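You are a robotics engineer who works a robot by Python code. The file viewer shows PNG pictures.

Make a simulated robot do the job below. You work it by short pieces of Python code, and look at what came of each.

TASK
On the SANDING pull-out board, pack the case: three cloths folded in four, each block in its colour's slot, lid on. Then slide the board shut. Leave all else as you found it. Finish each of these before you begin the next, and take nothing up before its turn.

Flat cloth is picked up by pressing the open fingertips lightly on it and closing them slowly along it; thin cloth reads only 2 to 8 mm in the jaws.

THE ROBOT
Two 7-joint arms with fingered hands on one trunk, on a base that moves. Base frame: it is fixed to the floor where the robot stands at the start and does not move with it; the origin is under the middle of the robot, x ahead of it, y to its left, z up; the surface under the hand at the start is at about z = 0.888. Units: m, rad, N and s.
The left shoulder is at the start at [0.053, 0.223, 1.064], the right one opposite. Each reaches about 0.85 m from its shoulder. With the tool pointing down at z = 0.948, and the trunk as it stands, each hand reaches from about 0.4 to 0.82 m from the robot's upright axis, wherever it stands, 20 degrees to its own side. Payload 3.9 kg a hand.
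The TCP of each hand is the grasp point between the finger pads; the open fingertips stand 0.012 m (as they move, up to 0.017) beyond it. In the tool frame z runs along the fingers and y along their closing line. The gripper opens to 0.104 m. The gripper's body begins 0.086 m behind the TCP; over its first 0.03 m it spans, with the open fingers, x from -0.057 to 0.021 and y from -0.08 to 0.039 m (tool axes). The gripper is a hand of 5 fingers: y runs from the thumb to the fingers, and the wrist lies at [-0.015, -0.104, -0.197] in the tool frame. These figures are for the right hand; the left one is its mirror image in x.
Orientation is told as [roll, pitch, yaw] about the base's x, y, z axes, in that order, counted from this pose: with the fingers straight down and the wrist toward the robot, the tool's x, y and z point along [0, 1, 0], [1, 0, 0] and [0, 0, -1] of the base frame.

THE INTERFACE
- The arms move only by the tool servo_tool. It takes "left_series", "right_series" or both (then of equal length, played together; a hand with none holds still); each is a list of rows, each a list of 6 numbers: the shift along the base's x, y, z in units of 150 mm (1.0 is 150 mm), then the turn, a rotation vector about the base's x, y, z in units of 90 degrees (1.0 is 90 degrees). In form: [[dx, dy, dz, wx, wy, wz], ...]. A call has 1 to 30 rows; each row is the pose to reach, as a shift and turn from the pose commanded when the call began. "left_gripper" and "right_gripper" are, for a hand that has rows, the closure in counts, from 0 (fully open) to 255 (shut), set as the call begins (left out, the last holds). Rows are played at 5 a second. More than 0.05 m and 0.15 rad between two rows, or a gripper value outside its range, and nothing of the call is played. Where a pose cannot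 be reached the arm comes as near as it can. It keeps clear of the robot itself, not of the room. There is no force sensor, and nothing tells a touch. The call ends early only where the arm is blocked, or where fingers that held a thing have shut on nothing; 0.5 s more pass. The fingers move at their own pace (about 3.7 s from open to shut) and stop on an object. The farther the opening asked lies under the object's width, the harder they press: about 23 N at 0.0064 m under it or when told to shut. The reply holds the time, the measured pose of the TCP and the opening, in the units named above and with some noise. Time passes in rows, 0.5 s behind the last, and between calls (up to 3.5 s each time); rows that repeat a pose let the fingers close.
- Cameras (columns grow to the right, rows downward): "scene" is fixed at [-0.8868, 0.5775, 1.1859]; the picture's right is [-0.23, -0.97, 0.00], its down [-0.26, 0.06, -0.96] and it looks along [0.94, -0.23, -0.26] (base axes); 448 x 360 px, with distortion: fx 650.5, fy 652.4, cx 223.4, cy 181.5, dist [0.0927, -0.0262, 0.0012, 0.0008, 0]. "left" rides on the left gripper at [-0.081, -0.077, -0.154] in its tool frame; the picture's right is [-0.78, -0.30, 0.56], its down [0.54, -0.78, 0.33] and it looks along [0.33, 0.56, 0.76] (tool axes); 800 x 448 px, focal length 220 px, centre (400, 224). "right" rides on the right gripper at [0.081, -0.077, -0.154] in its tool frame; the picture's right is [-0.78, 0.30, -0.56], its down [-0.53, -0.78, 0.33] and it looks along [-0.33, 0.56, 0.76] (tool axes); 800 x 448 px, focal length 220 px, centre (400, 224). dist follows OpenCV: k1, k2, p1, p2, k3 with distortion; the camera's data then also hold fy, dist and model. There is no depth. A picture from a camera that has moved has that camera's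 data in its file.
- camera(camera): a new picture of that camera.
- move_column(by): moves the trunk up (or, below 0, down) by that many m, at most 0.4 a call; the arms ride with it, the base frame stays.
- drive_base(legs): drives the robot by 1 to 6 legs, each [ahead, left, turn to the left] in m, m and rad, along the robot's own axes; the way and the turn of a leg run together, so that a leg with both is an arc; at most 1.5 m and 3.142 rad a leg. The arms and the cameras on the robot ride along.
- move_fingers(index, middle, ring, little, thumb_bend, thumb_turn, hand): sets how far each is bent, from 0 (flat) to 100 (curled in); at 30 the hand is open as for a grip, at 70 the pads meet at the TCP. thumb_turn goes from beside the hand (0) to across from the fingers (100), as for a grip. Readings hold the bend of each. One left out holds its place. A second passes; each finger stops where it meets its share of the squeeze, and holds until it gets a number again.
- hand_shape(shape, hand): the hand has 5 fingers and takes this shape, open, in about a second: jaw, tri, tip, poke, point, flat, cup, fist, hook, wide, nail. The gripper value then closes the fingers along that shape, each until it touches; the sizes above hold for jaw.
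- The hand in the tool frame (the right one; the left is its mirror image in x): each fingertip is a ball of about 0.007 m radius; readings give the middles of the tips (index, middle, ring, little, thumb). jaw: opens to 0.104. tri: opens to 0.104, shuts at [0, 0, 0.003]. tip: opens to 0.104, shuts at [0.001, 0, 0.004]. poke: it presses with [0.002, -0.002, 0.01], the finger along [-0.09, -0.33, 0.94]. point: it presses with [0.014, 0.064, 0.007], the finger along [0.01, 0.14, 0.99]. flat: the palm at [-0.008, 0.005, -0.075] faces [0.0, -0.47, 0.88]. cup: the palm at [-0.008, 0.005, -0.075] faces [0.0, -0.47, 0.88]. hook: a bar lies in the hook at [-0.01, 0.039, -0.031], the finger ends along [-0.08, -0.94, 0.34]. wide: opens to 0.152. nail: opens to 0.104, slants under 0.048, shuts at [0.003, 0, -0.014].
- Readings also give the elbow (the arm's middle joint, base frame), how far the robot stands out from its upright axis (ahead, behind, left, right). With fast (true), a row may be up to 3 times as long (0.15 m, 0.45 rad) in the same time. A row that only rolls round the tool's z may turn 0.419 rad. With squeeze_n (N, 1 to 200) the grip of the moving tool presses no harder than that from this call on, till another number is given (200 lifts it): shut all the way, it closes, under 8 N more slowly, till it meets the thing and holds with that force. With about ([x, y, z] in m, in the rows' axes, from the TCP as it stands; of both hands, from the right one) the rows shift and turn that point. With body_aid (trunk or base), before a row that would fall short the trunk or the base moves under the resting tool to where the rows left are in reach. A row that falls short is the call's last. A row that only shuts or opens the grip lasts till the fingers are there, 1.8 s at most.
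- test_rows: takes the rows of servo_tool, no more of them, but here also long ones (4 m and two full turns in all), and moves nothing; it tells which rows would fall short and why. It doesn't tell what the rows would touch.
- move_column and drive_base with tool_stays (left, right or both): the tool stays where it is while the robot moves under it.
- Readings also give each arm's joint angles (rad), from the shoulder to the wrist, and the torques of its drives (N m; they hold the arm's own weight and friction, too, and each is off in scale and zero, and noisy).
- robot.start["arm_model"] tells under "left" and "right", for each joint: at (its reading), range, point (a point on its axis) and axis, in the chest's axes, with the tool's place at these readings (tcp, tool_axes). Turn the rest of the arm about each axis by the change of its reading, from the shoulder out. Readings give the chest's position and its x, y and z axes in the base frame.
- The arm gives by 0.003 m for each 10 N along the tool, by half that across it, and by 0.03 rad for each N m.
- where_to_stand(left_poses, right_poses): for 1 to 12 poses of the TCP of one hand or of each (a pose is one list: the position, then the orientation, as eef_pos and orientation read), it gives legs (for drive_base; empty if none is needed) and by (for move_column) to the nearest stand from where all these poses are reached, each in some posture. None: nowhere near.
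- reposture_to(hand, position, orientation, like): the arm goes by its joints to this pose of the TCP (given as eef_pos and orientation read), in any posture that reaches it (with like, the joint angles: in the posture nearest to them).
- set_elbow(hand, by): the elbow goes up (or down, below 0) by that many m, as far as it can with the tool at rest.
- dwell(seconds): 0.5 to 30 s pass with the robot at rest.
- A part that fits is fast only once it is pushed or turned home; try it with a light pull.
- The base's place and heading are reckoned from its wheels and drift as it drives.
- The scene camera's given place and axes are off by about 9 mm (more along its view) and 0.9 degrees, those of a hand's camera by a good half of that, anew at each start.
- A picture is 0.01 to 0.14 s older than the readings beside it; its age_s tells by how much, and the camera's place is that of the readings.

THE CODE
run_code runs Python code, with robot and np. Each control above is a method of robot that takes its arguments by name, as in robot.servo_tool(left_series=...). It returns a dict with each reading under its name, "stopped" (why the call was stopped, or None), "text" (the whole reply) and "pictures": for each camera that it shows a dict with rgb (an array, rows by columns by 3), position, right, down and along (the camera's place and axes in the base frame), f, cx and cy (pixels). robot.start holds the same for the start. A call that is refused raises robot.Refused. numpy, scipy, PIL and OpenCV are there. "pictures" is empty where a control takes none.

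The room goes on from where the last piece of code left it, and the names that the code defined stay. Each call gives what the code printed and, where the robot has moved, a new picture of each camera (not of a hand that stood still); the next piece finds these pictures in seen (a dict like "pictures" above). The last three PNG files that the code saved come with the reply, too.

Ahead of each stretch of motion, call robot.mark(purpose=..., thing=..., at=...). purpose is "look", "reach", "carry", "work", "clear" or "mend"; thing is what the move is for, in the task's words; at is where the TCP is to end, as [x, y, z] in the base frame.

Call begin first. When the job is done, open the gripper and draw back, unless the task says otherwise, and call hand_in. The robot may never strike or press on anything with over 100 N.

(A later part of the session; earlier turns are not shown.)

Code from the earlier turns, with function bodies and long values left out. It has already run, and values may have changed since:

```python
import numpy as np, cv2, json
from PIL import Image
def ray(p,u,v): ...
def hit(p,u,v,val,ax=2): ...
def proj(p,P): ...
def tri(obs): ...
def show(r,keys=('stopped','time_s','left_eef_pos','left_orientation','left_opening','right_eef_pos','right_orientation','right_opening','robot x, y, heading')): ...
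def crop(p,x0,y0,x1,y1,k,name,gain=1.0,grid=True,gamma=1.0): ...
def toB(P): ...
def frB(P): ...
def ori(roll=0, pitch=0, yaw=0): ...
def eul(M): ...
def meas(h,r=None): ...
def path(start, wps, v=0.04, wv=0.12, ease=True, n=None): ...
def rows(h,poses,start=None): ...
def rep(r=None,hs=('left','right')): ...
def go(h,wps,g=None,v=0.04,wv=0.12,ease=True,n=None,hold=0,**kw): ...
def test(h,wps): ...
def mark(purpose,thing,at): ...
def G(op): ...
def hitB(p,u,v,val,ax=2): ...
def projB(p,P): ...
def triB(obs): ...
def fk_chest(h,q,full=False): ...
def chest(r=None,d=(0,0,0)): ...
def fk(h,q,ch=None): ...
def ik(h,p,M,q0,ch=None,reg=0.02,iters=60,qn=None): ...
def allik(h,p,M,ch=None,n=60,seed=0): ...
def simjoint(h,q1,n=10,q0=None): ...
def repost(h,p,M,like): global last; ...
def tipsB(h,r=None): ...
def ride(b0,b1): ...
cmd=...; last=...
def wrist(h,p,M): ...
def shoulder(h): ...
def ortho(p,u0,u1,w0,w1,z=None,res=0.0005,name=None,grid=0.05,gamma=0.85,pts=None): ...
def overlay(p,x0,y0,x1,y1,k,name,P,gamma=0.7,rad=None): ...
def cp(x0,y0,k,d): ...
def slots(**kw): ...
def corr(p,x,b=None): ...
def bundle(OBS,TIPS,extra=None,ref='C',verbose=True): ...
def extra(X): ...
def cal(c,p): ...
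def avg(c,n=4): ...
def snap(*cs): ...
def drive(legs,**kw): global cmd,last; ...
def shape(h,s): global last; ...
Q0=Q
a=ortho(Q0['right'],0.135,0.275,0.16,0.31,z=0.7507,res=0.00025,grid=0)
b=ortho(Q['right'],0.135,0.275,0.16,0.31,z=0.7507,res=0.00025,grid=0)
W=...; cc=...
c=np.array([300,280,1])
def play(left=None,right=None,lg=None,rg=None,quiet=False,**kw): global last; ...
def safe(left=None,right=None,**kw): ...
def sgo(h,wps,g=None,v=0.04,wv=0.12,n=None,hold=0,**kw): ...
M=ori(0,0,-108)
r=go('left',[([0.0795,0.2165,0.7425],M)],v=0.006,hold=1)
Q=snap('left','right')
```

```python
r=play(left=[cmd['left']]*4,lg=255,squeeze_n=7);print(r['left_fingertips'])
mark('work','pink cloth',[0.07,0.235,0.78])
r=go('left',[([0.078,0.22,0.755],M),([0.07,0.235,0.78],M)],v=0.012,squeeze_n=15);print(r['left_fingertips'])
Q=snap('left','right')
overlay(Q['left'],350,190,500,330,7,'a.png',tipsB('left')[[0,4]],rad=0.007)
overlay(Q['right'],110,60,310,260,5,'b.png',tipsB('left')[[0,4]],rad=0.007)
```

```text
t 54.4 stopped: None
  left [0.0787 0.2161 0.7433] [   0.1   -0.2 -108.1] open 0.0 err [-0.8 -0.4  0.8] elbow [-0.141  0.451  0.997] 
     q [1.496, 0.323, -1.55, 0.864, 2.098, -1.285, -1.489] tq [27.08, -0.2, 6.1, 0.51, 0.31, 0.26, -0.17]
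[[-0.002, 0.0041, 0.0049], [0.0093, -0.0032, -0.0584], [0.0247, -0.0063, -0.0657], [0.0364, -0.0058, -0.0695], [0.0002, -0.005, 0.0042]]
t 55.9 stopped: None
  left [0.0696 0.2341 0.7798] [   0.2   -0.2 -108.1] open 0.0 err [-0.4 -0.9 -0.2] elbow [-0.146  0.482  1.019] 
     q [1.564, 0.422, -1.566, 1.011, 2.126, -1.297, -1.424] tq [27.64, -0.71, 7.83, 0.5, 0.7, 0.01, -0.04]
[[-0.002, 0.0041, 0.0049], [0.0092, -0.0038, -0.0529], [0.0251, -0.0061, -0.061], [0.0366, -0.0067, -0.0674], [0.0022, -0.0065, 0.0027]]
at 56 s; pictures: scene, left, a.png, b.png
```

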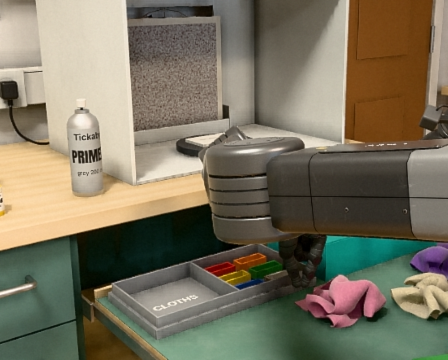

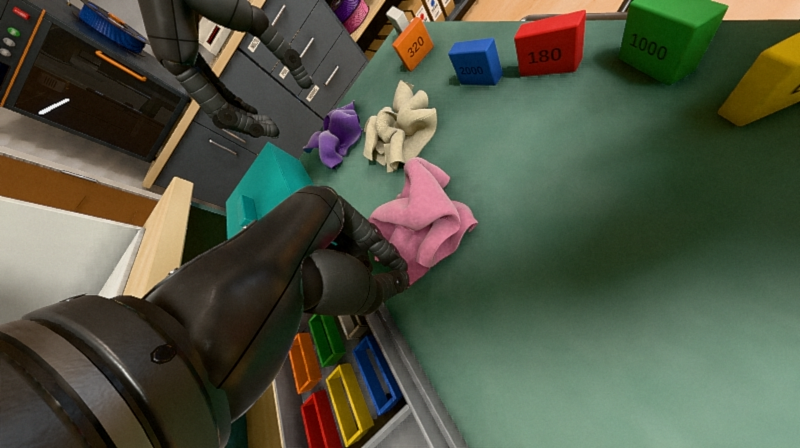

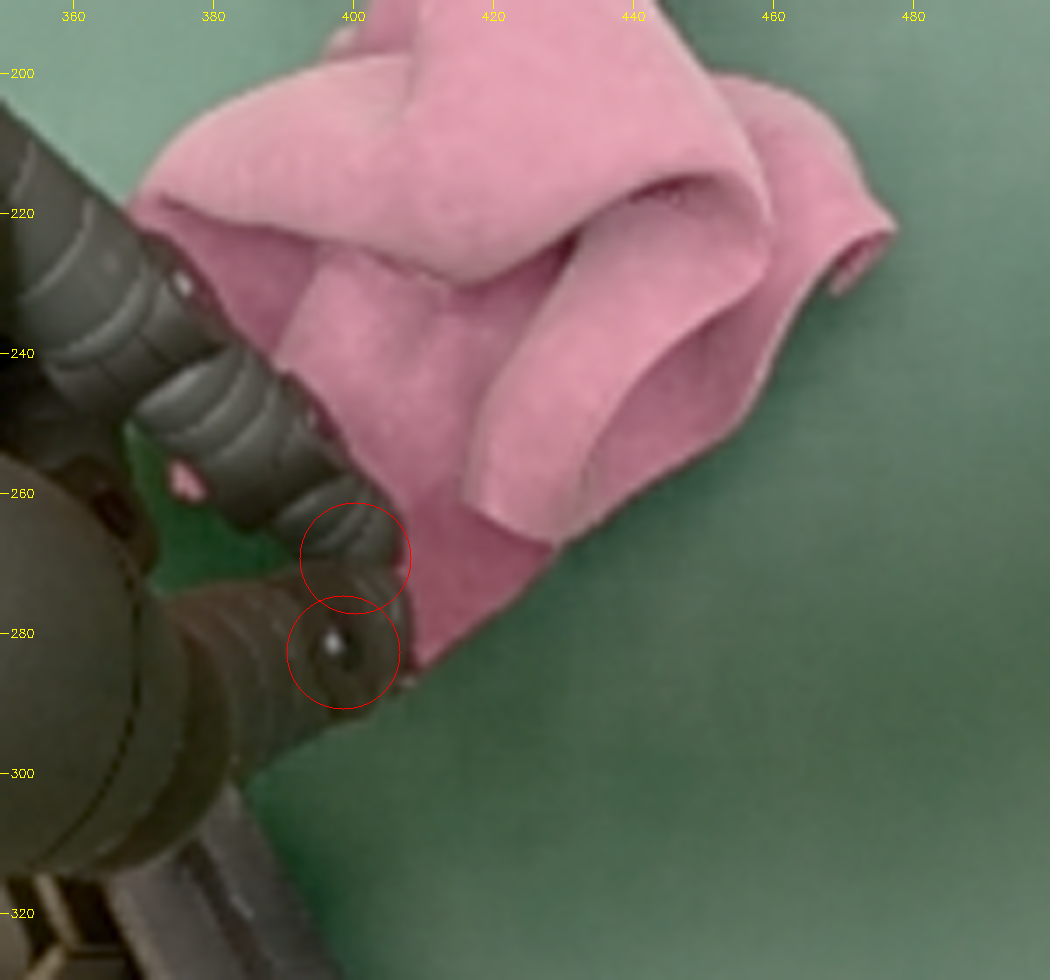

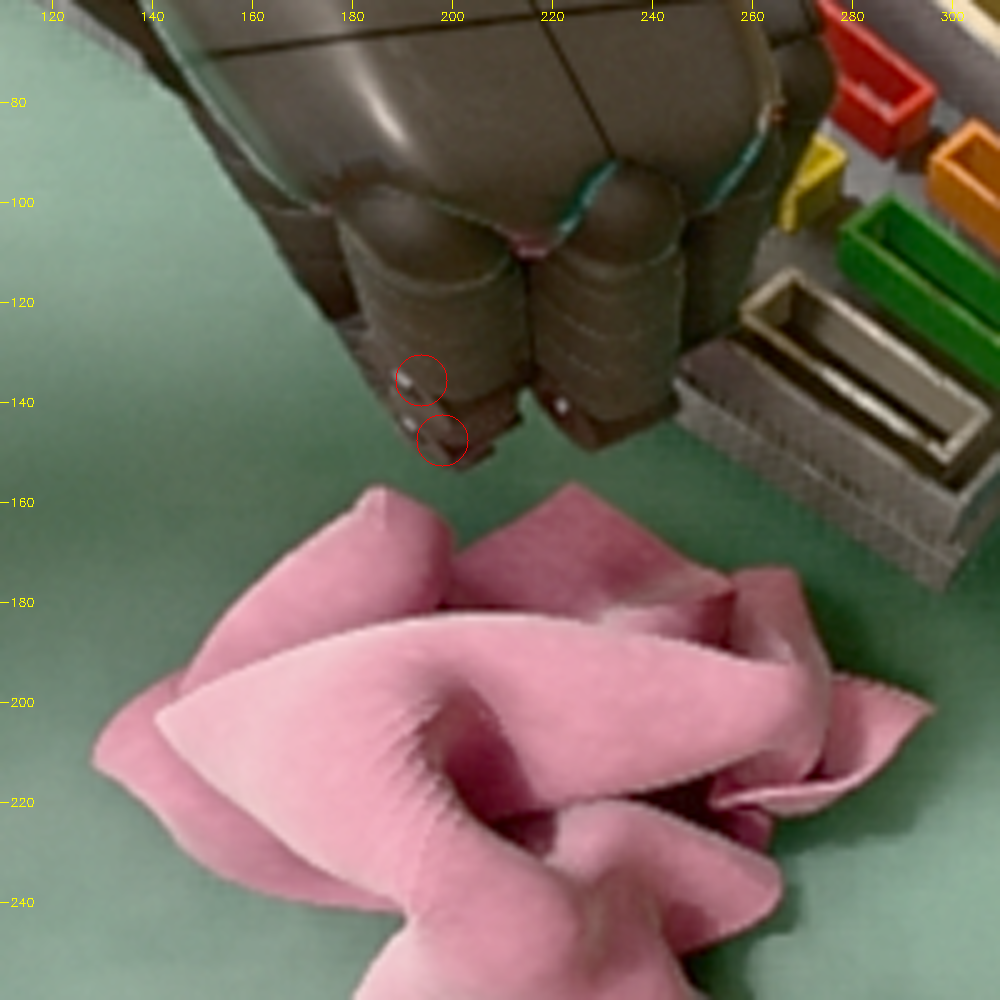

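```python
Q['scene']=avg('scene')
print(triB([(Q['right'],224,156),(Q['scene'],295,302.5)]),hitB(Q['right'],224,156,0.735))
crop(Q['scene'],270,250,400,340,8,'a.png')
a=ortho(Q['right'],-0.04,0.13,0.11,0.28,z=0.736,res=0.0003,grid=0.02);b=ortho(Q['left'],-0.04,0.13,0.11,0.28,z=0.736,res=0.0003,grid=0.02)
Image.fromarray(np.hstack([a,b])).save('b.png')
```

```text
(array([0.0928, 0.2281, 0.7333]), array([0.9, 0.7])) [0.0931 0.2281 0.735 ]
at 56 s; pictures: a.png, b.png
```

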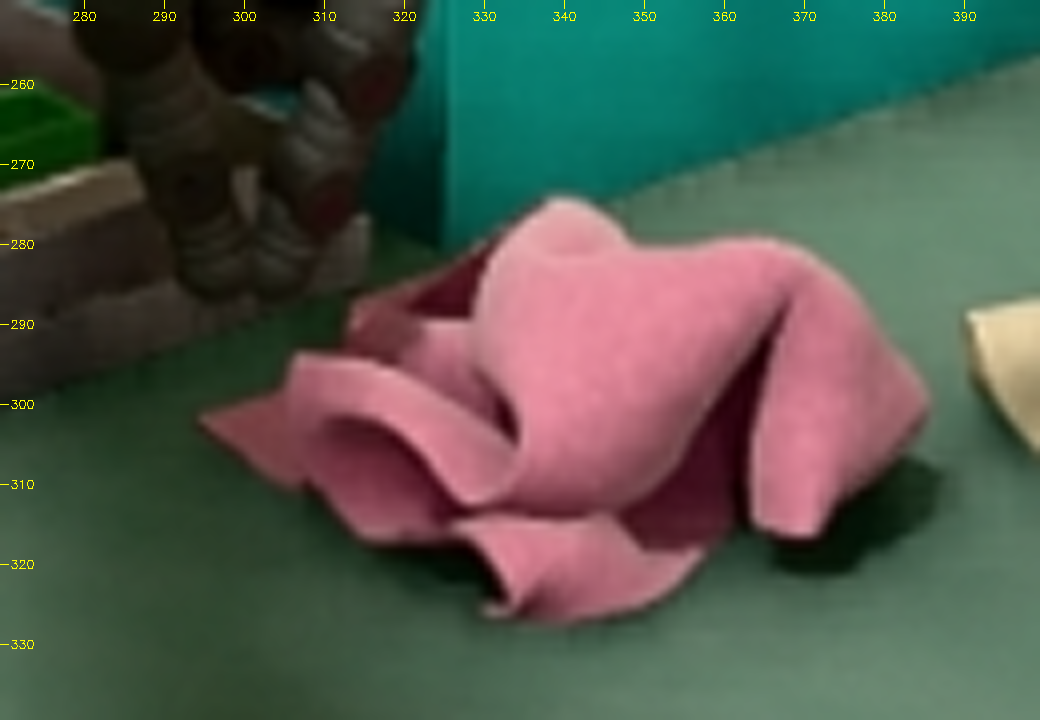

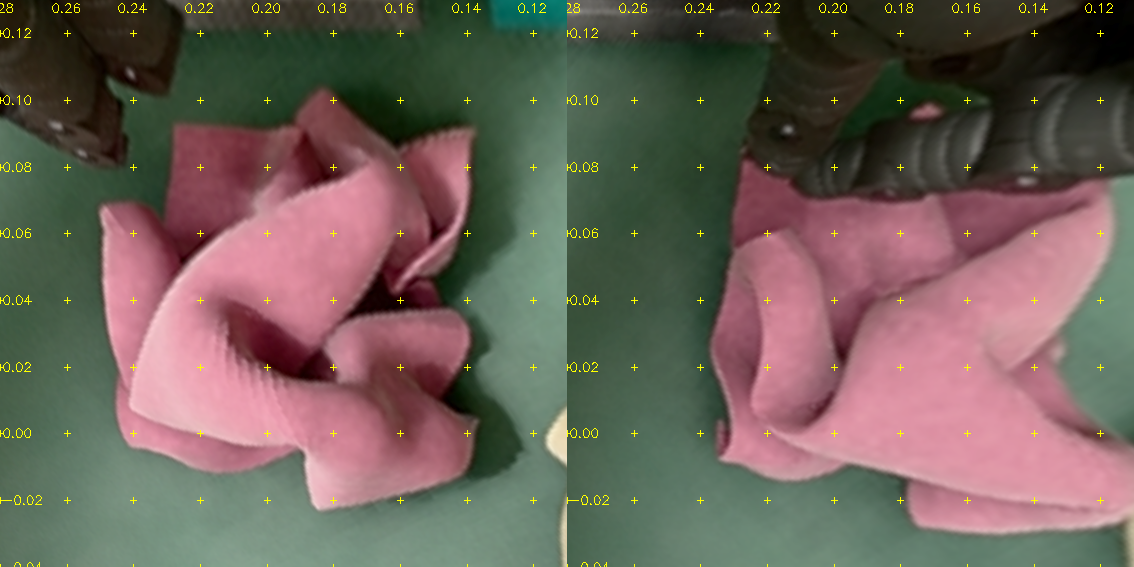

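```python
mark('mend','pink cloth',[0.08,0.199,0.7425])
M=ori(0,0,-102)
r=go('left',[([0.078,0.205,0.772],M),([0.0795,0.199,0.762],M),([0.0795,0.199,0.7425],M)],g=G(0.034),v=0.01,hold=1,squeeze_n=5)
print(r['left_fingertips'],tipsB('left')[[0,4]])
ims=[]
def strip(ps,box,k,name,gamma=0.7):
    out=[]
    for p in ps:
        crop(p,*box,k,name,gamma=gamma,grid=False);out.append(np.array(Image.open(name)))
    Image.fromarray(np.hstack(out)).save(name)
ims.append(snap('left','scene'))
r=play(left=[cmd['left']]*2,lg=G(0.018));print(r['left_fingertips'],tipsB('left')[[0,4]])
ims.append(snap('left','scene'))
strip([x['left'] for x in ims],(350,210,450,330),6,'a.png');strip([x['scene'] for x in ims],(280,260,360,330),8,'b.png')
```

```text
t 57.9 stopped: None
  left [0.0794 0.1976 0.7435] [   0.2   -0.2 -102.1] open 0.0338 err [-0.1 -1.4  1. ] elbow [-0.141  0.453  0.997] 
     q [1.497, 0.332, -1.559, 0.934, 2.075, -1.185, -1.349] tq [26.44, 0.14, 6.77, 1.15, 0.39, 0.13, -0.1]
[[0.0, 0.0243, 0.0045], [0.0095, -0.0042, -0.0477], [0.0247, -0.0068, -0.0556], [0.0368, -0.0076, -0.0622], [0.0001, -0.0247, 0.0025]] [[0.0743 0.1739 0.7391]
 [0.0846 0.2218 0.7409]]
t 59.3 stopped: None
  left [0.0794 0.1983 0.7424] [   0.2   -0.1 -102.1] open 0.0162 err [-0.1 -0.7 -0.1] elbow [-0.142  0.454  0.996] 
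     q [1.496, 0.332, -1.559, 0.935, 2.075, -1.185, -1.349] tq [29.09, -0.38, 7.46, 1.01, 0.64, 0.1, -0.01]
[[-0.0014, 0.0091, 0.0025], [0.0086, -0.0029, -0.0543], [0.0242, -0.0072, -0.0617], [0.036, -0.008, -0.0674], [0.0006, -0.011, 0.0015]] [[0.0761 0.1897 0.7399]
 [0.0823 0.2089 0.7409]]
at 59 s; pictures: scene, left, a.png, b.png
```

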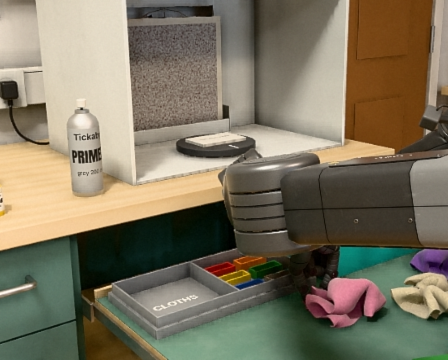

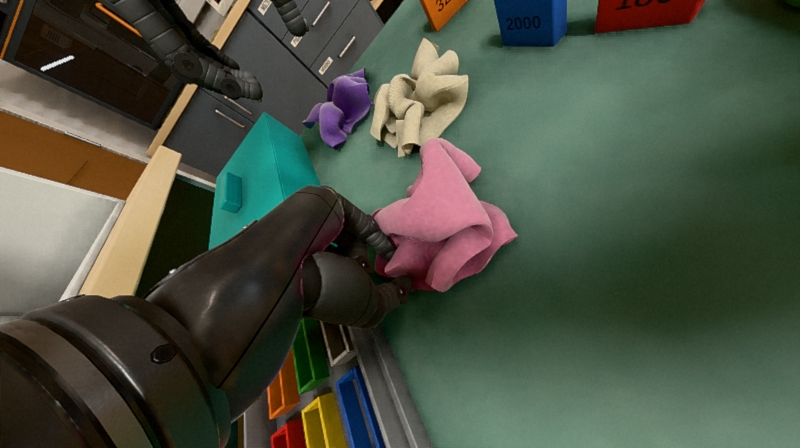

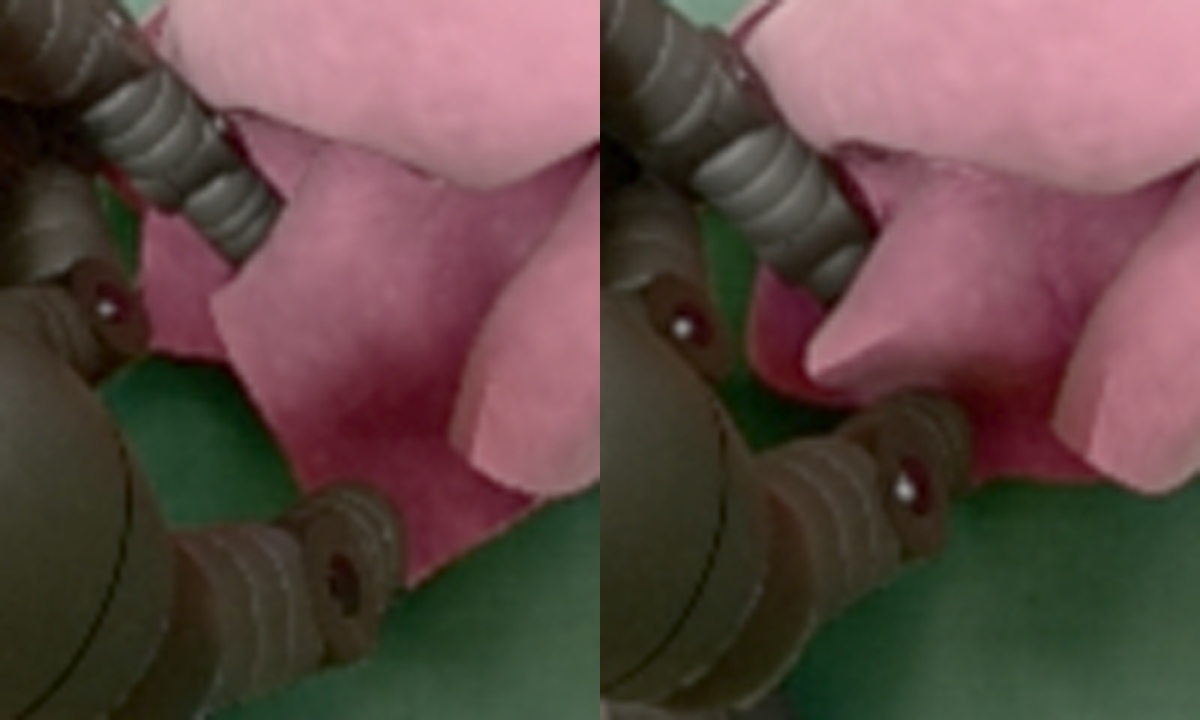

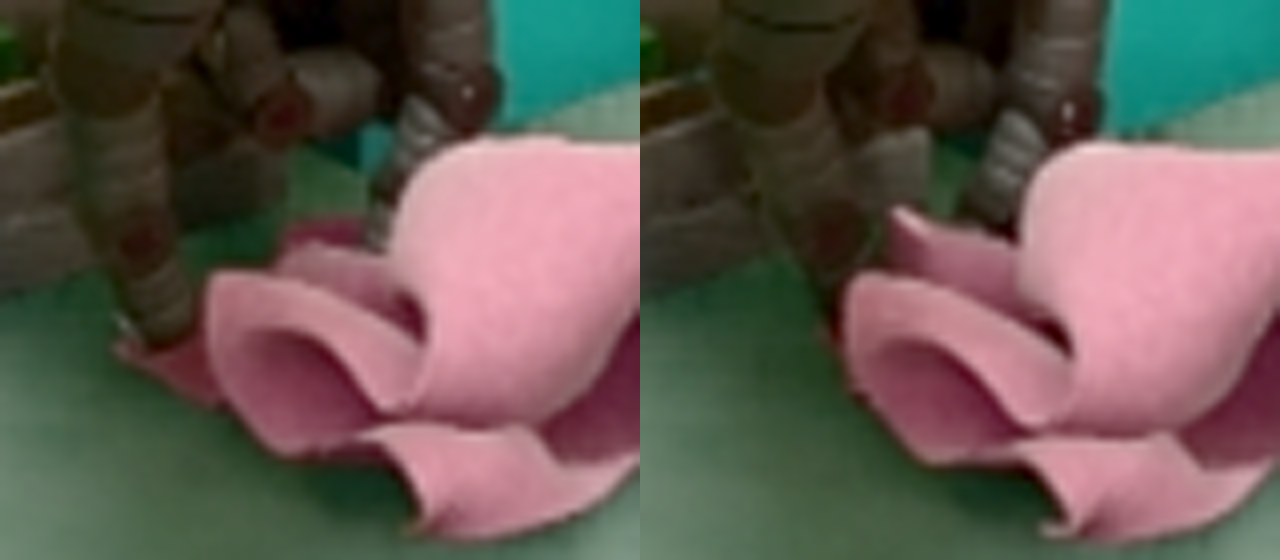

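```python
r=play(left=[cmd['left']]*2,lg=255,squeeze_n=12);print(r['left_fingertips'],tipsB('left')[[0,4]])
ims=[snap('left','scene')]
mark('work','pink cloth',[0.06,0.23,0.80])
r=go('left',[([0.078,0.202,0.76],M),([0.06,0.23,0.80],M)],v=0.015);print(r['left_fingertips'])
ims.append(snap('left','scene'))
strip([x['left'] for x in ims],(350,210,450,330),6,'a.png');strip([x['scene'] for x in ims],(260,230,380,330),5,'b.png')
```

```text
t 60.6 stopped: None
  left [0.0794 0.1981 0.7426] [   0.2   -0.1 -102.1] open 0.0078 err [-0.1 -0.9  0.1] elbow [-0.141  0.453  0.997] 
     q [1.496, 0.332, -1.559, 0.935, 2.075, -1.185, -1.349] tq [28.32, -0.52, 7.41, 1.2, 0.63, 0.12, -0.01]
[[-0.003, 0.006, 0.0035], [0.0076, -0.0019, -0.0583], [0.0251, -0.0051, -0.0648], [0.037, -0.0053, -0.0694], [-0.0003, -0.0089, 0.002]] [[0.0753 0.1929 0.7391]
 [0.081  0.2069 0.7406]]
t 62.7 stopped: None
  left [0.0595 0.2295 0.7998] [   0.3   -0.1 -102.1] open 0.0051 err [-0.5 -0.5 -0.2] elbow [-0.153  0.503  1.028] 
     q [1.59, 0.49, -1.56, 1.166, 2.094, -1.213, -1.243] tq [27.06, -0.05, 8.6, 0.8, 0.68, 0.11, -0.01]
[[-0.004, 0.0065, 0.0029], [0.0076, -0.0019, -0.0583], [0.0251, -0.0051, -0.0648], [0.037, -0.0053, -0.0694], [-0.0014, -0.0084, 0.0017]]
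at 63 s; pictures: scene, left, a.png, b.png
```

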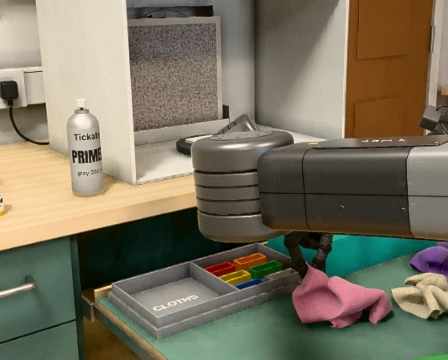

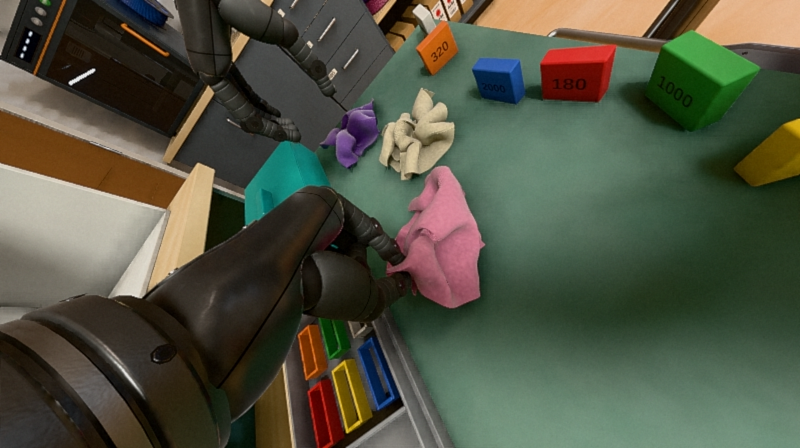

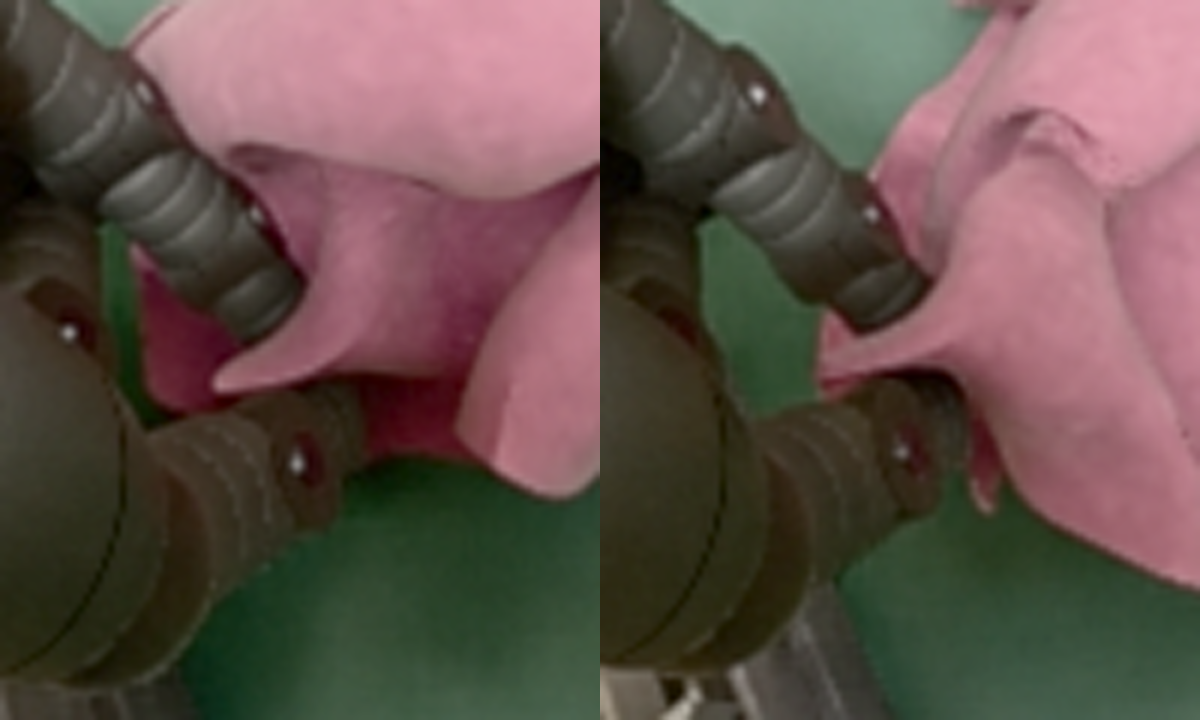

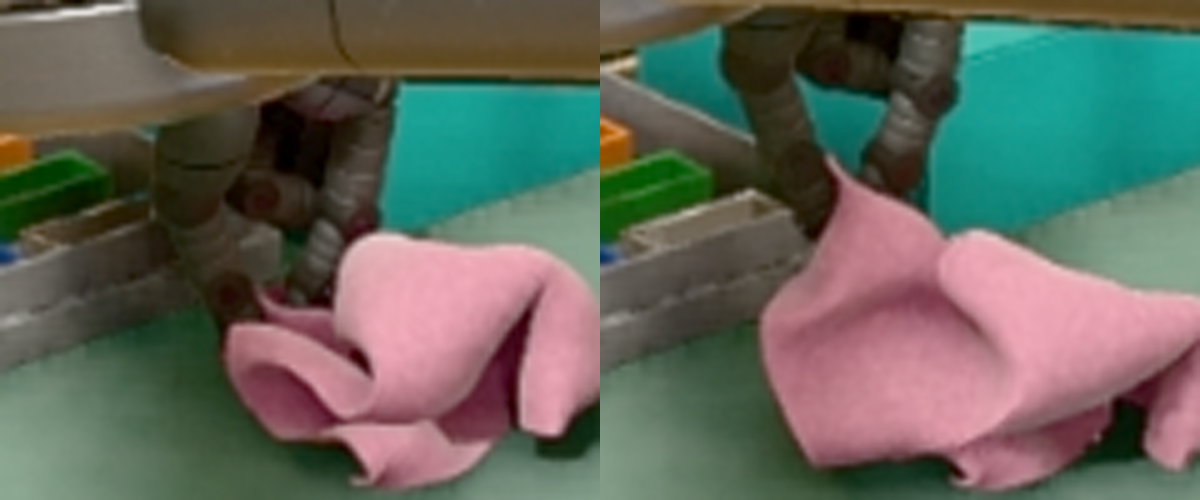

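```python
mark('work','pink cloth',[0.02,0.28,1.0])
r=sgo('left',[([0.04,0.25,0.90],ori(0,0,-85)),([0.03,0.27,1.0],ori(0,0,-55))],v=0.028,wv=0.11,hold=2);print(r['left_fingertips'])
Q=snap()
crop(Q['scene'],180,60,400,340,4,'a.png')
Image.fromarray(Q['right']['rgb']).save('b.png')
```

```text
t 65.4 stopped: None
  left [0.0298 0.2697 0.9999] [  0.2  -0.1 -54.9] open 0.0051 err [-0.2 -0.3 -0.1] elbow [-0.22   0.587  1.15 ] 
     q [2.075, 0.796, -1.651, 1.689, 1.873, -1.066, -0.059] tq [23.0, -2.55, 9.37, -2.53, 0.13, 0.48, -0.01]
[[-0.004, 0.0065, 0.0029], [0.0076, -0.0019, -0.0583], [0.0256, -0.005, -0.0664], [0.037, -0.0053, -0.0694], [-0.0014, -0.0084, 0.0017]]
at 66 s; pictures: scene, left, a.png, b.png
```

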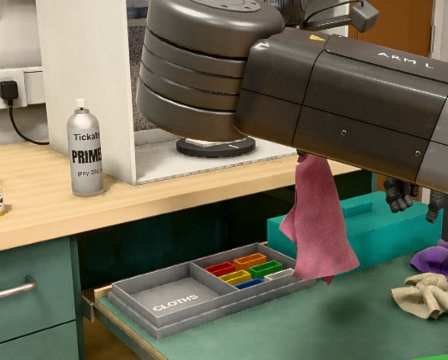

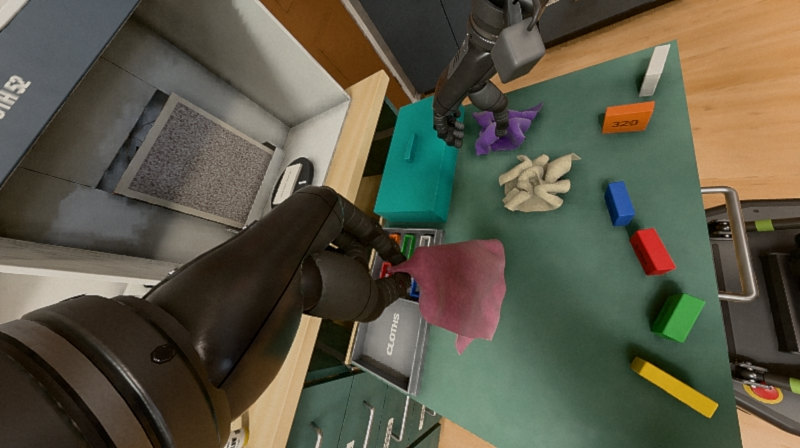

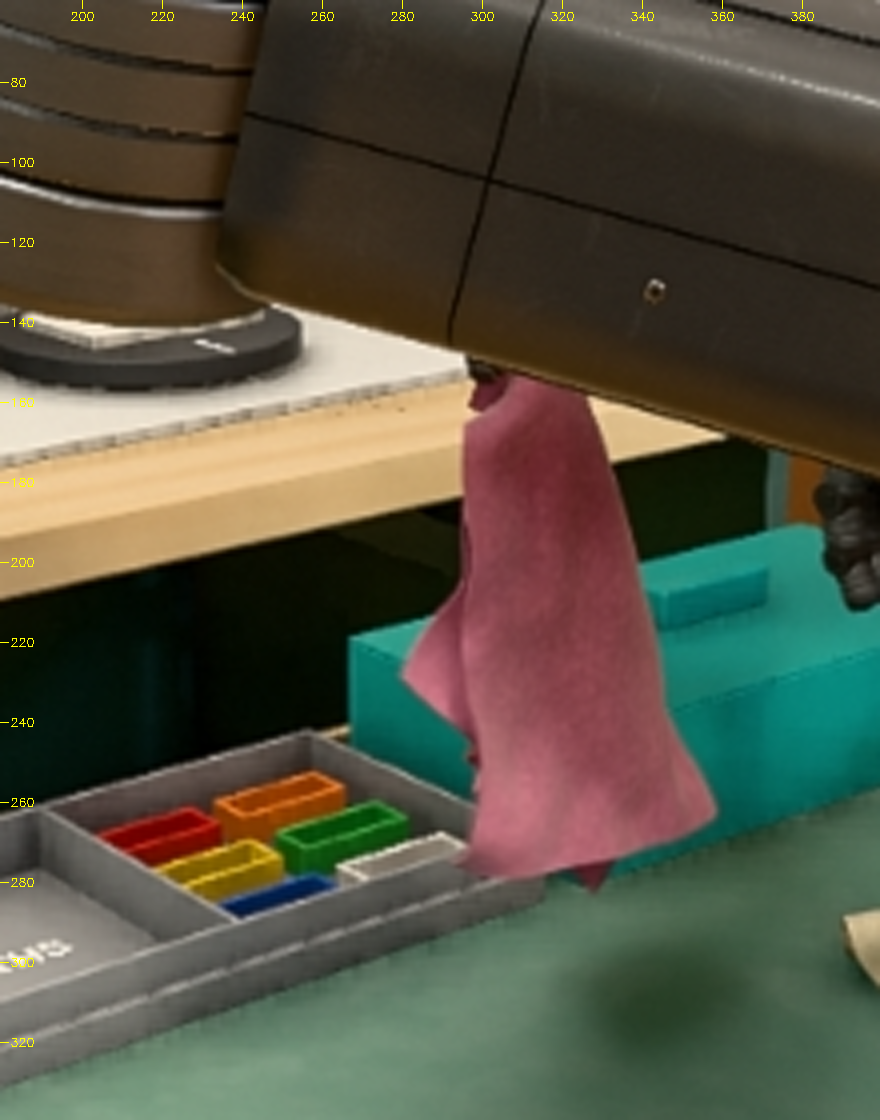

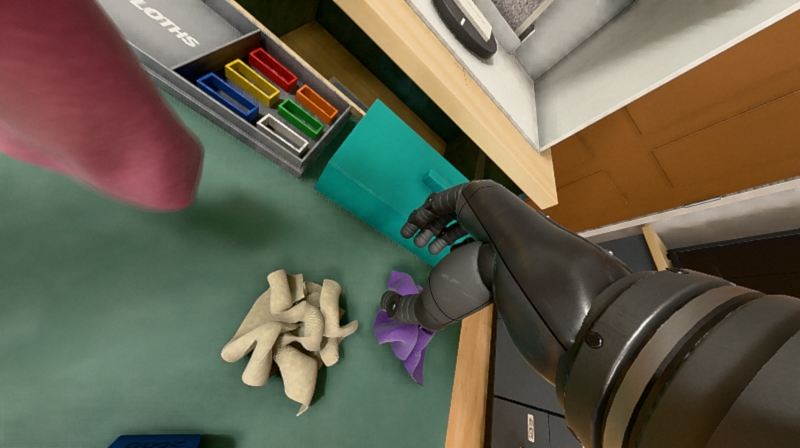

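```python
Q=snap()
crop(Q['left'],370,220,530,370,7,'a.png')
crop(Q['scene'],260,140,380,300,7,'b.png')
crop(Q['right'],0,0,260,230,4,'c.png')
```

```text
at 70 s; pictures: a.png, b.png, c.png
```

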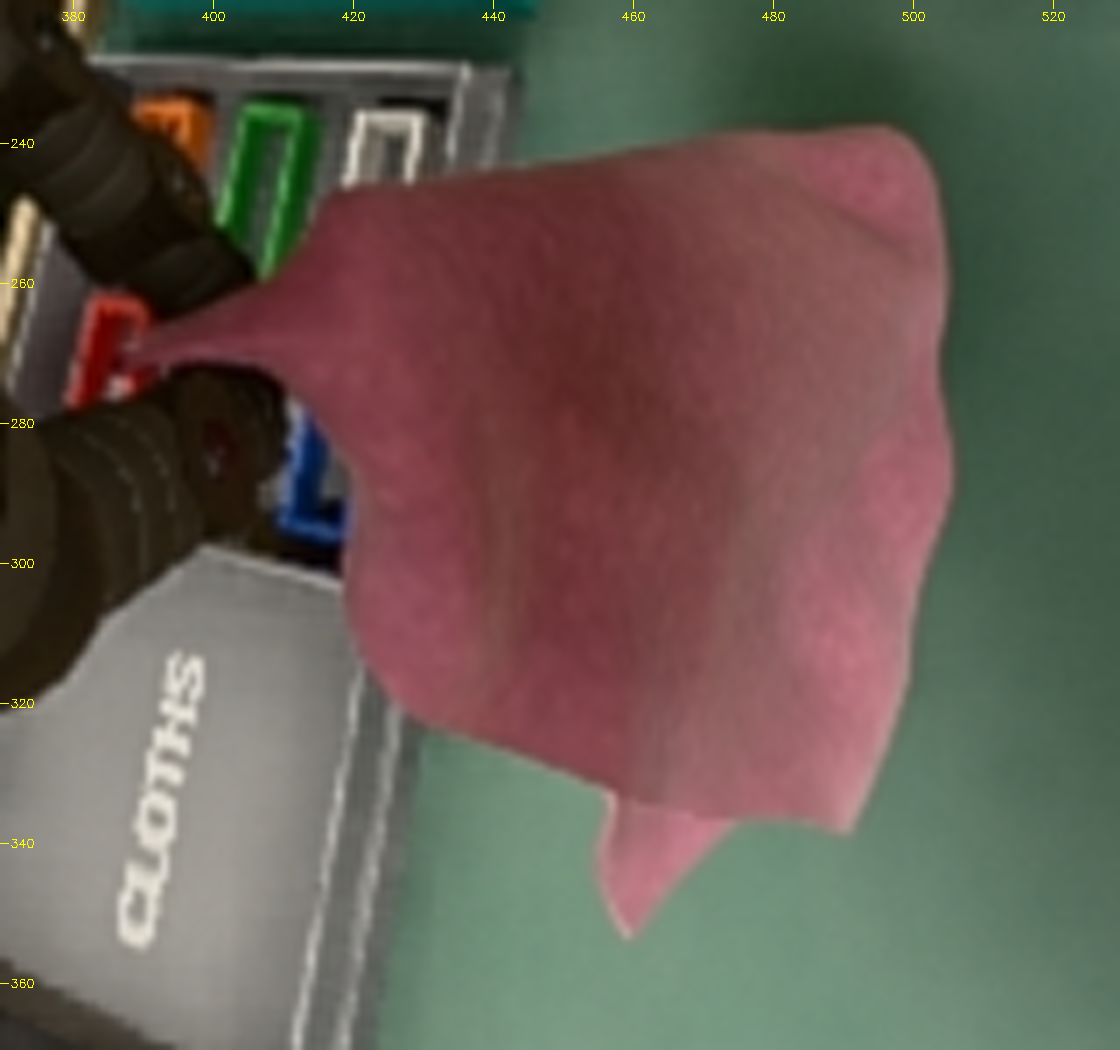

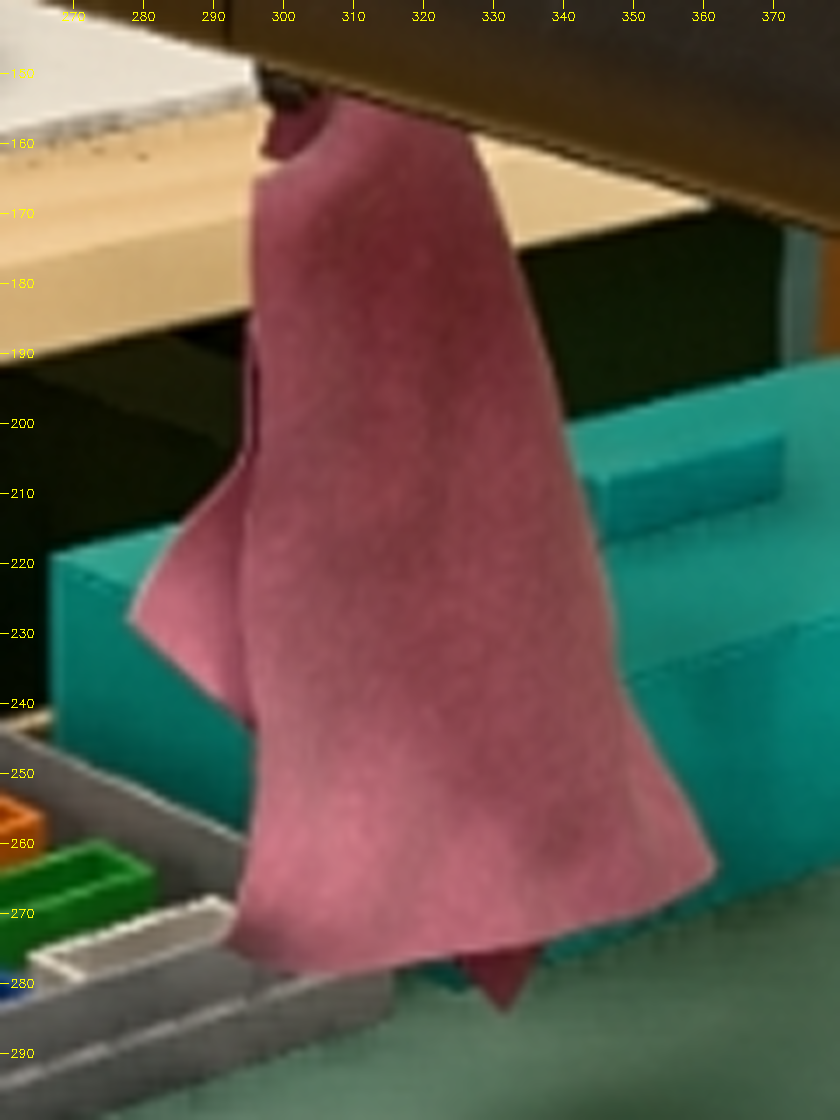

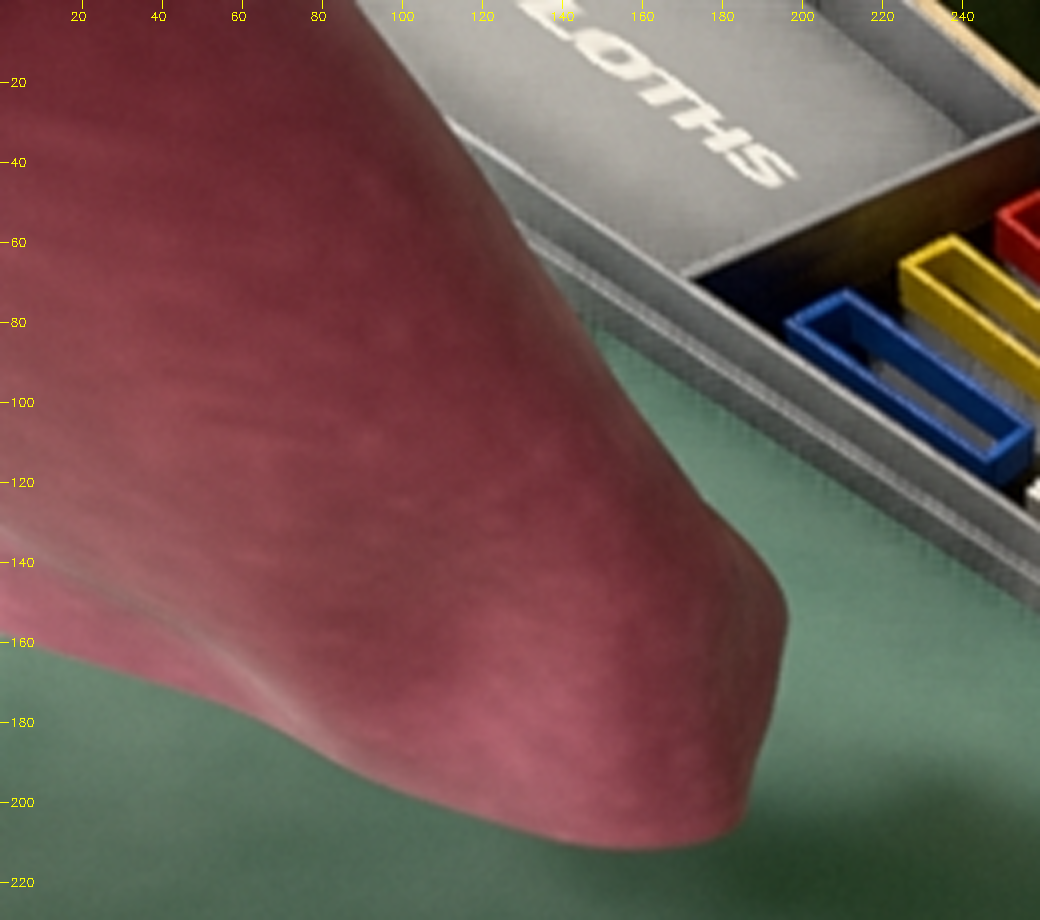

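```python
L=Q['left'];S=Q['scene'];R=Q['right']
T=meas('left')[0]
for n,ob in {'B':[(L,491,338),(S,291.5,274)],'D':[(L,459,353),(S,277.7,228)],'foldR':[(L,499,238.5),(S,362,263),(R,180,209)]}.items():
    X,e=triB(ob);print(n,X,e,np.linalg.norm(X-T))
for z in (0.77,0.78,0.79):X=hitB(S,331.5,284,z);print(X,np.linalg.norm(X-T),projB(L,X),projB(R,X))
```

```text
B [-0.0097  0.3184  0.8391] [1.8 1.7] 0.17253971882991528
D [0.0041 0.3322 0.9031] [0.8 0.6] 0.11800333851405459
foldR [-0.0046  0.1856  0.821 ] [1.1 1.  4.1] 0.20062969850763462
[0.0487 0.1918 0.77  ] 0.24349505190056964 [[471.6679 248.2818]] [[228.2568 187.3592]]
[0.0327 0.2073 0.78  ] 0.2286161377592984 [[478.282  256.5657]] [[196.3452 184.3023]]
[0.0167 0.2228 0.79  ] 0.21548760147112578 [[485.7036 265.8608]] [[156.3821 180.4742]]
at 70 s; pictures: none, as the robot has not moved
```

```python
def tool(zdir,ydir):
    z=np.array(zdir,float);z/=np.linalg.norm(z);y=np.array(ydir,float);y-=z*(y@z);y/=np.linalg.norm(y)
    return np.stack([np.cross(y,z),y,z],1)
def shake(al,be,side=-1):
    a,b=np.radians([al,be]);return tool([np.cos(a)*np.cos(b),np.sin(a)*np.cos(b),-np.sin(b)],side*np.array([-np.sin(a),np.cos(a),0]))
def track(h,poses,q=None):
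    q=np.array(last[h+'_joint angles']) if q is None else q
    for p,M in poses:
        q,e=ik(h,p,M,q)
    return q.round(2),round(e,4)
for yaw in (30,45,60):
    wl=[([0.05,0.24,1.0],ori(0,0,yaw))];print(yaw,track('left',path(cmd['left'],wl)));test('left',path(cmd['left'],wl))
for al in (0,20,40):
    M=shake(al,30);wr=[(np.array([0.0,0.19,0.845])-0.07*M[:,2],M),([0.0,0.19,0.845],M)]
    print(al,eul(M),track('right',path(cmd['right'],wr)));test('right',path(cmd['right'],wr))
```

```text
30 (array([ 2.3 ,  0.38, -1.92,  1.67,  1.45, -1.52,  1.75]), np.float64(0.0))
every row is in reach
left fingertips at the last pose, as now bent (base frame): [[-0.03, 0.244, 0.997], [-0.044, 0.245, 1.058], [-0.059, 0.254, 1.066], [-0.068, 0.262, 1.07], [-0.041, 0.235, 0.998]]
45 (array([ 2.29,  0.3 , -1.93,  1.57,  1.52, -1.65,  1.94]), np.float64(0.0))
every row is in reach
left fingertips at the last pose, as now bent (base frame): [[-0.031, 0.246, 0.997], [-0.045, 0.243, 1.058], [-0.062, 0.248, 1.066], [-0.072, 0.253, 1.07], [-0.039, 0.234, 0.998]]
60 (array([ 2.28,  0.22, -1.95,  1.45,  1.6 , -1.77,  2.12]), np.float64(0.0002))
every row is in reach
left fingertips at the last pose, as now bent (base frame): [[-0.032, 0.247, 0.997], [-0.045, 0.241, 1.058], [-0.062, 0.241, 1.066], [-0.074, 0.243, 1.07], [-0.037, 0.234, 0.998]]
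0 [ 60.   0. -90.] (array([ 0.6 , -0.37, -0.96,  1.53, -1.11, -1.96,  2.4 ]), np.float64(0.0))
right hand would fall short: row 13, 14, 15, 16, 17, 18 (row 13: the arm would meet the robot's body; short by 0.007 m and 0.07 rad; the last pose is in reach with the trunk moved by -0.05 m; with body_aid the robot looks for a place from which the rows are in reach)
right fingertips at the last pose, as now bent (base frame): [[-0.049, 0.151, 0.848], [-0.058, 0.147, 0.834], [-0.067, 0.144, 0.821], [-0.084, 0.134, 0.814], [-0.075, 0.21, 0.843]]
20 [ 60.   0. -70.] (array([ 0.63, -0.13, -1.06,  1.83, -0.82, -1.83,  2.3 ]), np.float64(0.0))
every row is in reach
right fingertips at the last pose, as now bent (base frame): [[-0.04, 0.158, 0.848], [-0.047, 0.152, 0.834], [-0.055, 0.146, 0.821], [-0.068, 0.131, 0.814], [-0.085, 0.205, 0.843]]
40 [ 60.   0. -50.] (array([ 1.08,  0.25, -1.44,  2.03, -0.2 , -1.76,  2.65]), np.float64(0.0))
every row is in reach
right fingertips at the last pose, as now bent (base frame): [[-0.035, 0.168, 0.848], [-0.04, 0.16, 0.834], [-0.044, 0.152, 0.821], [-0.052, 0.133, 0.814], [-0.093, 0.197, 0.843]]
at 74 s; pictures: scene
```

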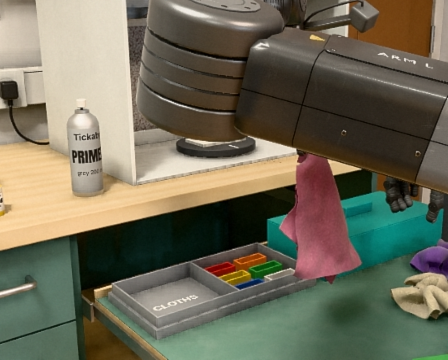

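```python
shape('right','tip')
mark('reach','pink cloth',[-0.09,0.14,0.90])
M=shake(25,32)
pr=path(cmd['right'],[([-0.03,0.06,0.885],ori(25,0,-30)),(np.array([0.01,0.19,0.845])-0.115*M[:,2],M)],wv=0.1)
pl_=path(cmd['left'],[([0.045,0.245,1.0],ori(0,0,55))],wv=0.105)
r=safe(left=pl_,right=pr,rg=G(0.04))
Q=snap()
print(last['left_opening'])
```

```text
right tip 0.1026 [31.0, 92.0, 94.0, 94.0, 30.0, 97.0] [[-0.0002, 0.0577, 0.003], [-0.0094, -0.0037, -0.0469], [-0.0249, -0.0072, -0.0533], [-0.0366, -0.0081, -0.0584], [-0.0007, -0.0594, 0.0021]]
Traceback (most recent call last):
  File "code46", line 7, in <module>
    r=safe(left=pl_,right=pr,rg=G(0.04))
  File "code36", line 30, in safe
    if 'short' in t['text']: raise RuntimeError(t['text'].split('fingertips')[0])
                             ^^^^^^^^^^^^^^^^^^^^^^^^^^^^^^^^^^^^^^^^^^^^^^^^^^^^
RuntimeError: right hand would fall short: row 14, 15, 16, 17, 18, 19, 20 (row 14: joint 6, 7 at its end (1 is at the shoulder); short by 0.01 m and 0.087 rad; another posture of the arm reaches the last pose; with body_aid the robot looks for a place from which the rows are in reach)
left
at 79 s; pictures: scene, right
```

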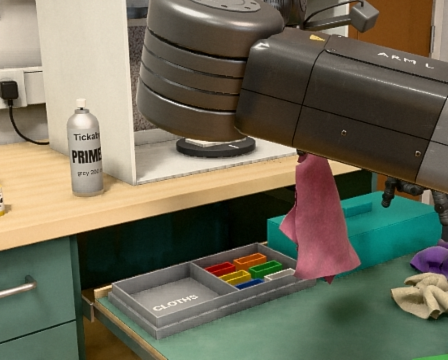

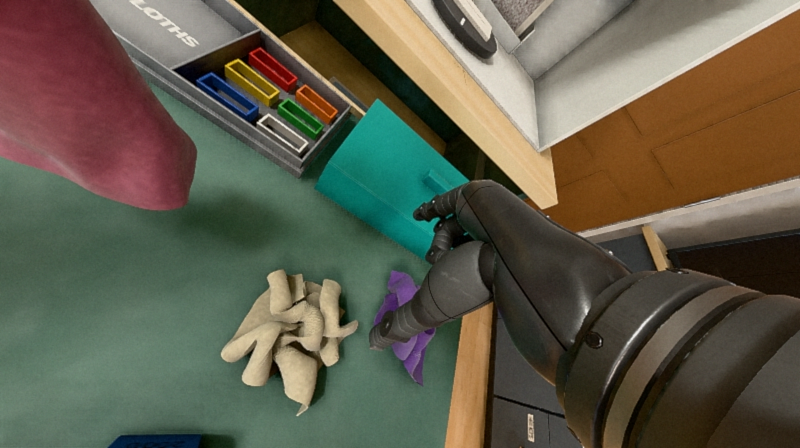

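```python
def ok(left=None,right=None):
    d={'left':left,'right':right};d={h:list(x) for h,x in d.items() if x}
    n=max(len(x) for x in d.values())
    for h in d: d[h]+= [d[h][-1]]*(n-len(d[h]))
    idx=list(range(n)) if n<=30 else sorted(set(np.linspace(0,n-1,30).round().astype(int)))
    t=robot.test_rows(**{h+'_series':rows(h,[x[i] for i in idx]) for h,x in d.items()})['text']
    return 'OK' if 'short' not in t else ' | '.join(l[:230] for l in t.split('\n') if 'short' in l)
for wB in (0.16,0.12,0.08):
  for al,be in ((25,32),(15,35),(35,32)):
    M=shake(al,be);B=np.array([0.025,wB,0.845])
    pr=path(cmd['right'],[([-0.02,0.04,0.885],ori(25,0,-30)),(B-0.08*M[:,2],M)],wv=0.1)
    pl_=path(cmd['left'],[([0.055,wB+0.055,1.0],ori(0,0,30+al))],wv=0.105)
    print(wB,al,be,track('right',pr),ok(pl_,pr+[pr[-1]]*max(0,len(pl_)-len(pr))+[(B-0.04*M[:,2],M),(B,M)]))
```

```text
0.16 25 32 (array([ 1.39,  0.3 , -1.62,  2.19,  0.14, -1.98,  2.97]), np.float64(0.0572)) OK
0.16 15 35 (array([ 1.4 ,  0.18, -1.56,  2.06,  0.24, -1.98,  2.97]), np.float64(0.1102)) right hand would fall short: row 15, 16, 17, 18, 19, 20 (row 15: joint 6, 7 at its end (1 is at the shoulder); short by 0.013 m and 0.105 rad; another posture of the arm reaches the last pose; with body_aid the robot looks for a p
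0.16 35 32 (array([ 1.45,  0.38, -1.67,  2.29,  0.16, -1.98,  2.97]), np.float64(0.002)) OK
0.12 25 32 (array([ 1.39,  0.43, -1.62,  2.29,  0.13, -1.98,  2.97]), np.float64(0.0451)) OK
0.12 15 35 (array([ 1.39,  0.32, -1.56,  2.18,  0.23, -1.98,  2.97]), np.float64(0.1)) right hand would fall short: row 15, 16, 17, 18, 19, 20 (row 15: joint 6, 7 at its end (1 is at the shoulder); short by 0.007 m and 0.087 rad; another posture of the arm reaches the last pose; with body_aid the robot looks for a p
0.12 35 32 (array([ 1.15,  0.52, -1.4 ,  2.37, -0.06, -1.94,  2.66]), np.float64(0.0)) OK
0.08 25 32 (array([ 1.39,  0.56, -1.63,  2.37,  0.12, -1.98,  2.97]), np.float64(0.0292)) OK
0.08 15 35 (array([ 1.39,  0.46, -1.56,  2.28,  0.23, -1.98,  2.97]), np.float64(0.0852)) OK
0.08 35 32 (array([ 1.12,  0.67, -1.35,  2.44, -0.04, -1.85,  2.65]), np.float64(0.0)) OK
at 83 s; pictures: scene
```

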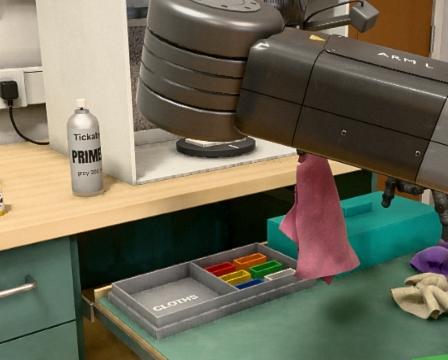

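```python
M=shake(30,32);B=np.array([0.025,0.13,0.845])
pr=path(cmd['right'],[([-0.03,0.04,0.885],ori(25,0,-30)),(B-0.085*M[:,2],M)],wv=0.1)
pl_=path(cmd['left'],[([0.05,0.19,1.0],ori(0,0,60))],wv=0.1)
mark('reach','pink cloth',B-0.085*M[:,2])
r=safe(left=pl_,right=pr,rg=G(0.04))
Q=snap()
```

```text
t 89.2 stopped: None
  left [0.0498 0.1892 0.9997] [ 0.4  0.2 59.7] open 0.0049 err [-0.2 -0.8 -0.3] elbow [-0.166  0.369  1.23 ] 
     q [2.267, 0.063, -1.946, 1.316, 1.651, -1.787, 2.126] tq [24.87, 1.86, 6.05, -4.41, -0.53, -0.26, 0.0]
  right [-0.0366  0.0944  0.8895] [ 57.9   0.  -60. ] open 0.04 err [ 0.8  0.4 -0.5] elbow [-0.251 -0.158  0.819] 
     q [0.806, 0.295, -1.101, 2.332, -0.405, -1.998, 2.276] tq [8.24, -0.87, 2.5, 4.15, -0.94, 0.48, -0.18]
at 90 s; pictures: scene, right, left
```

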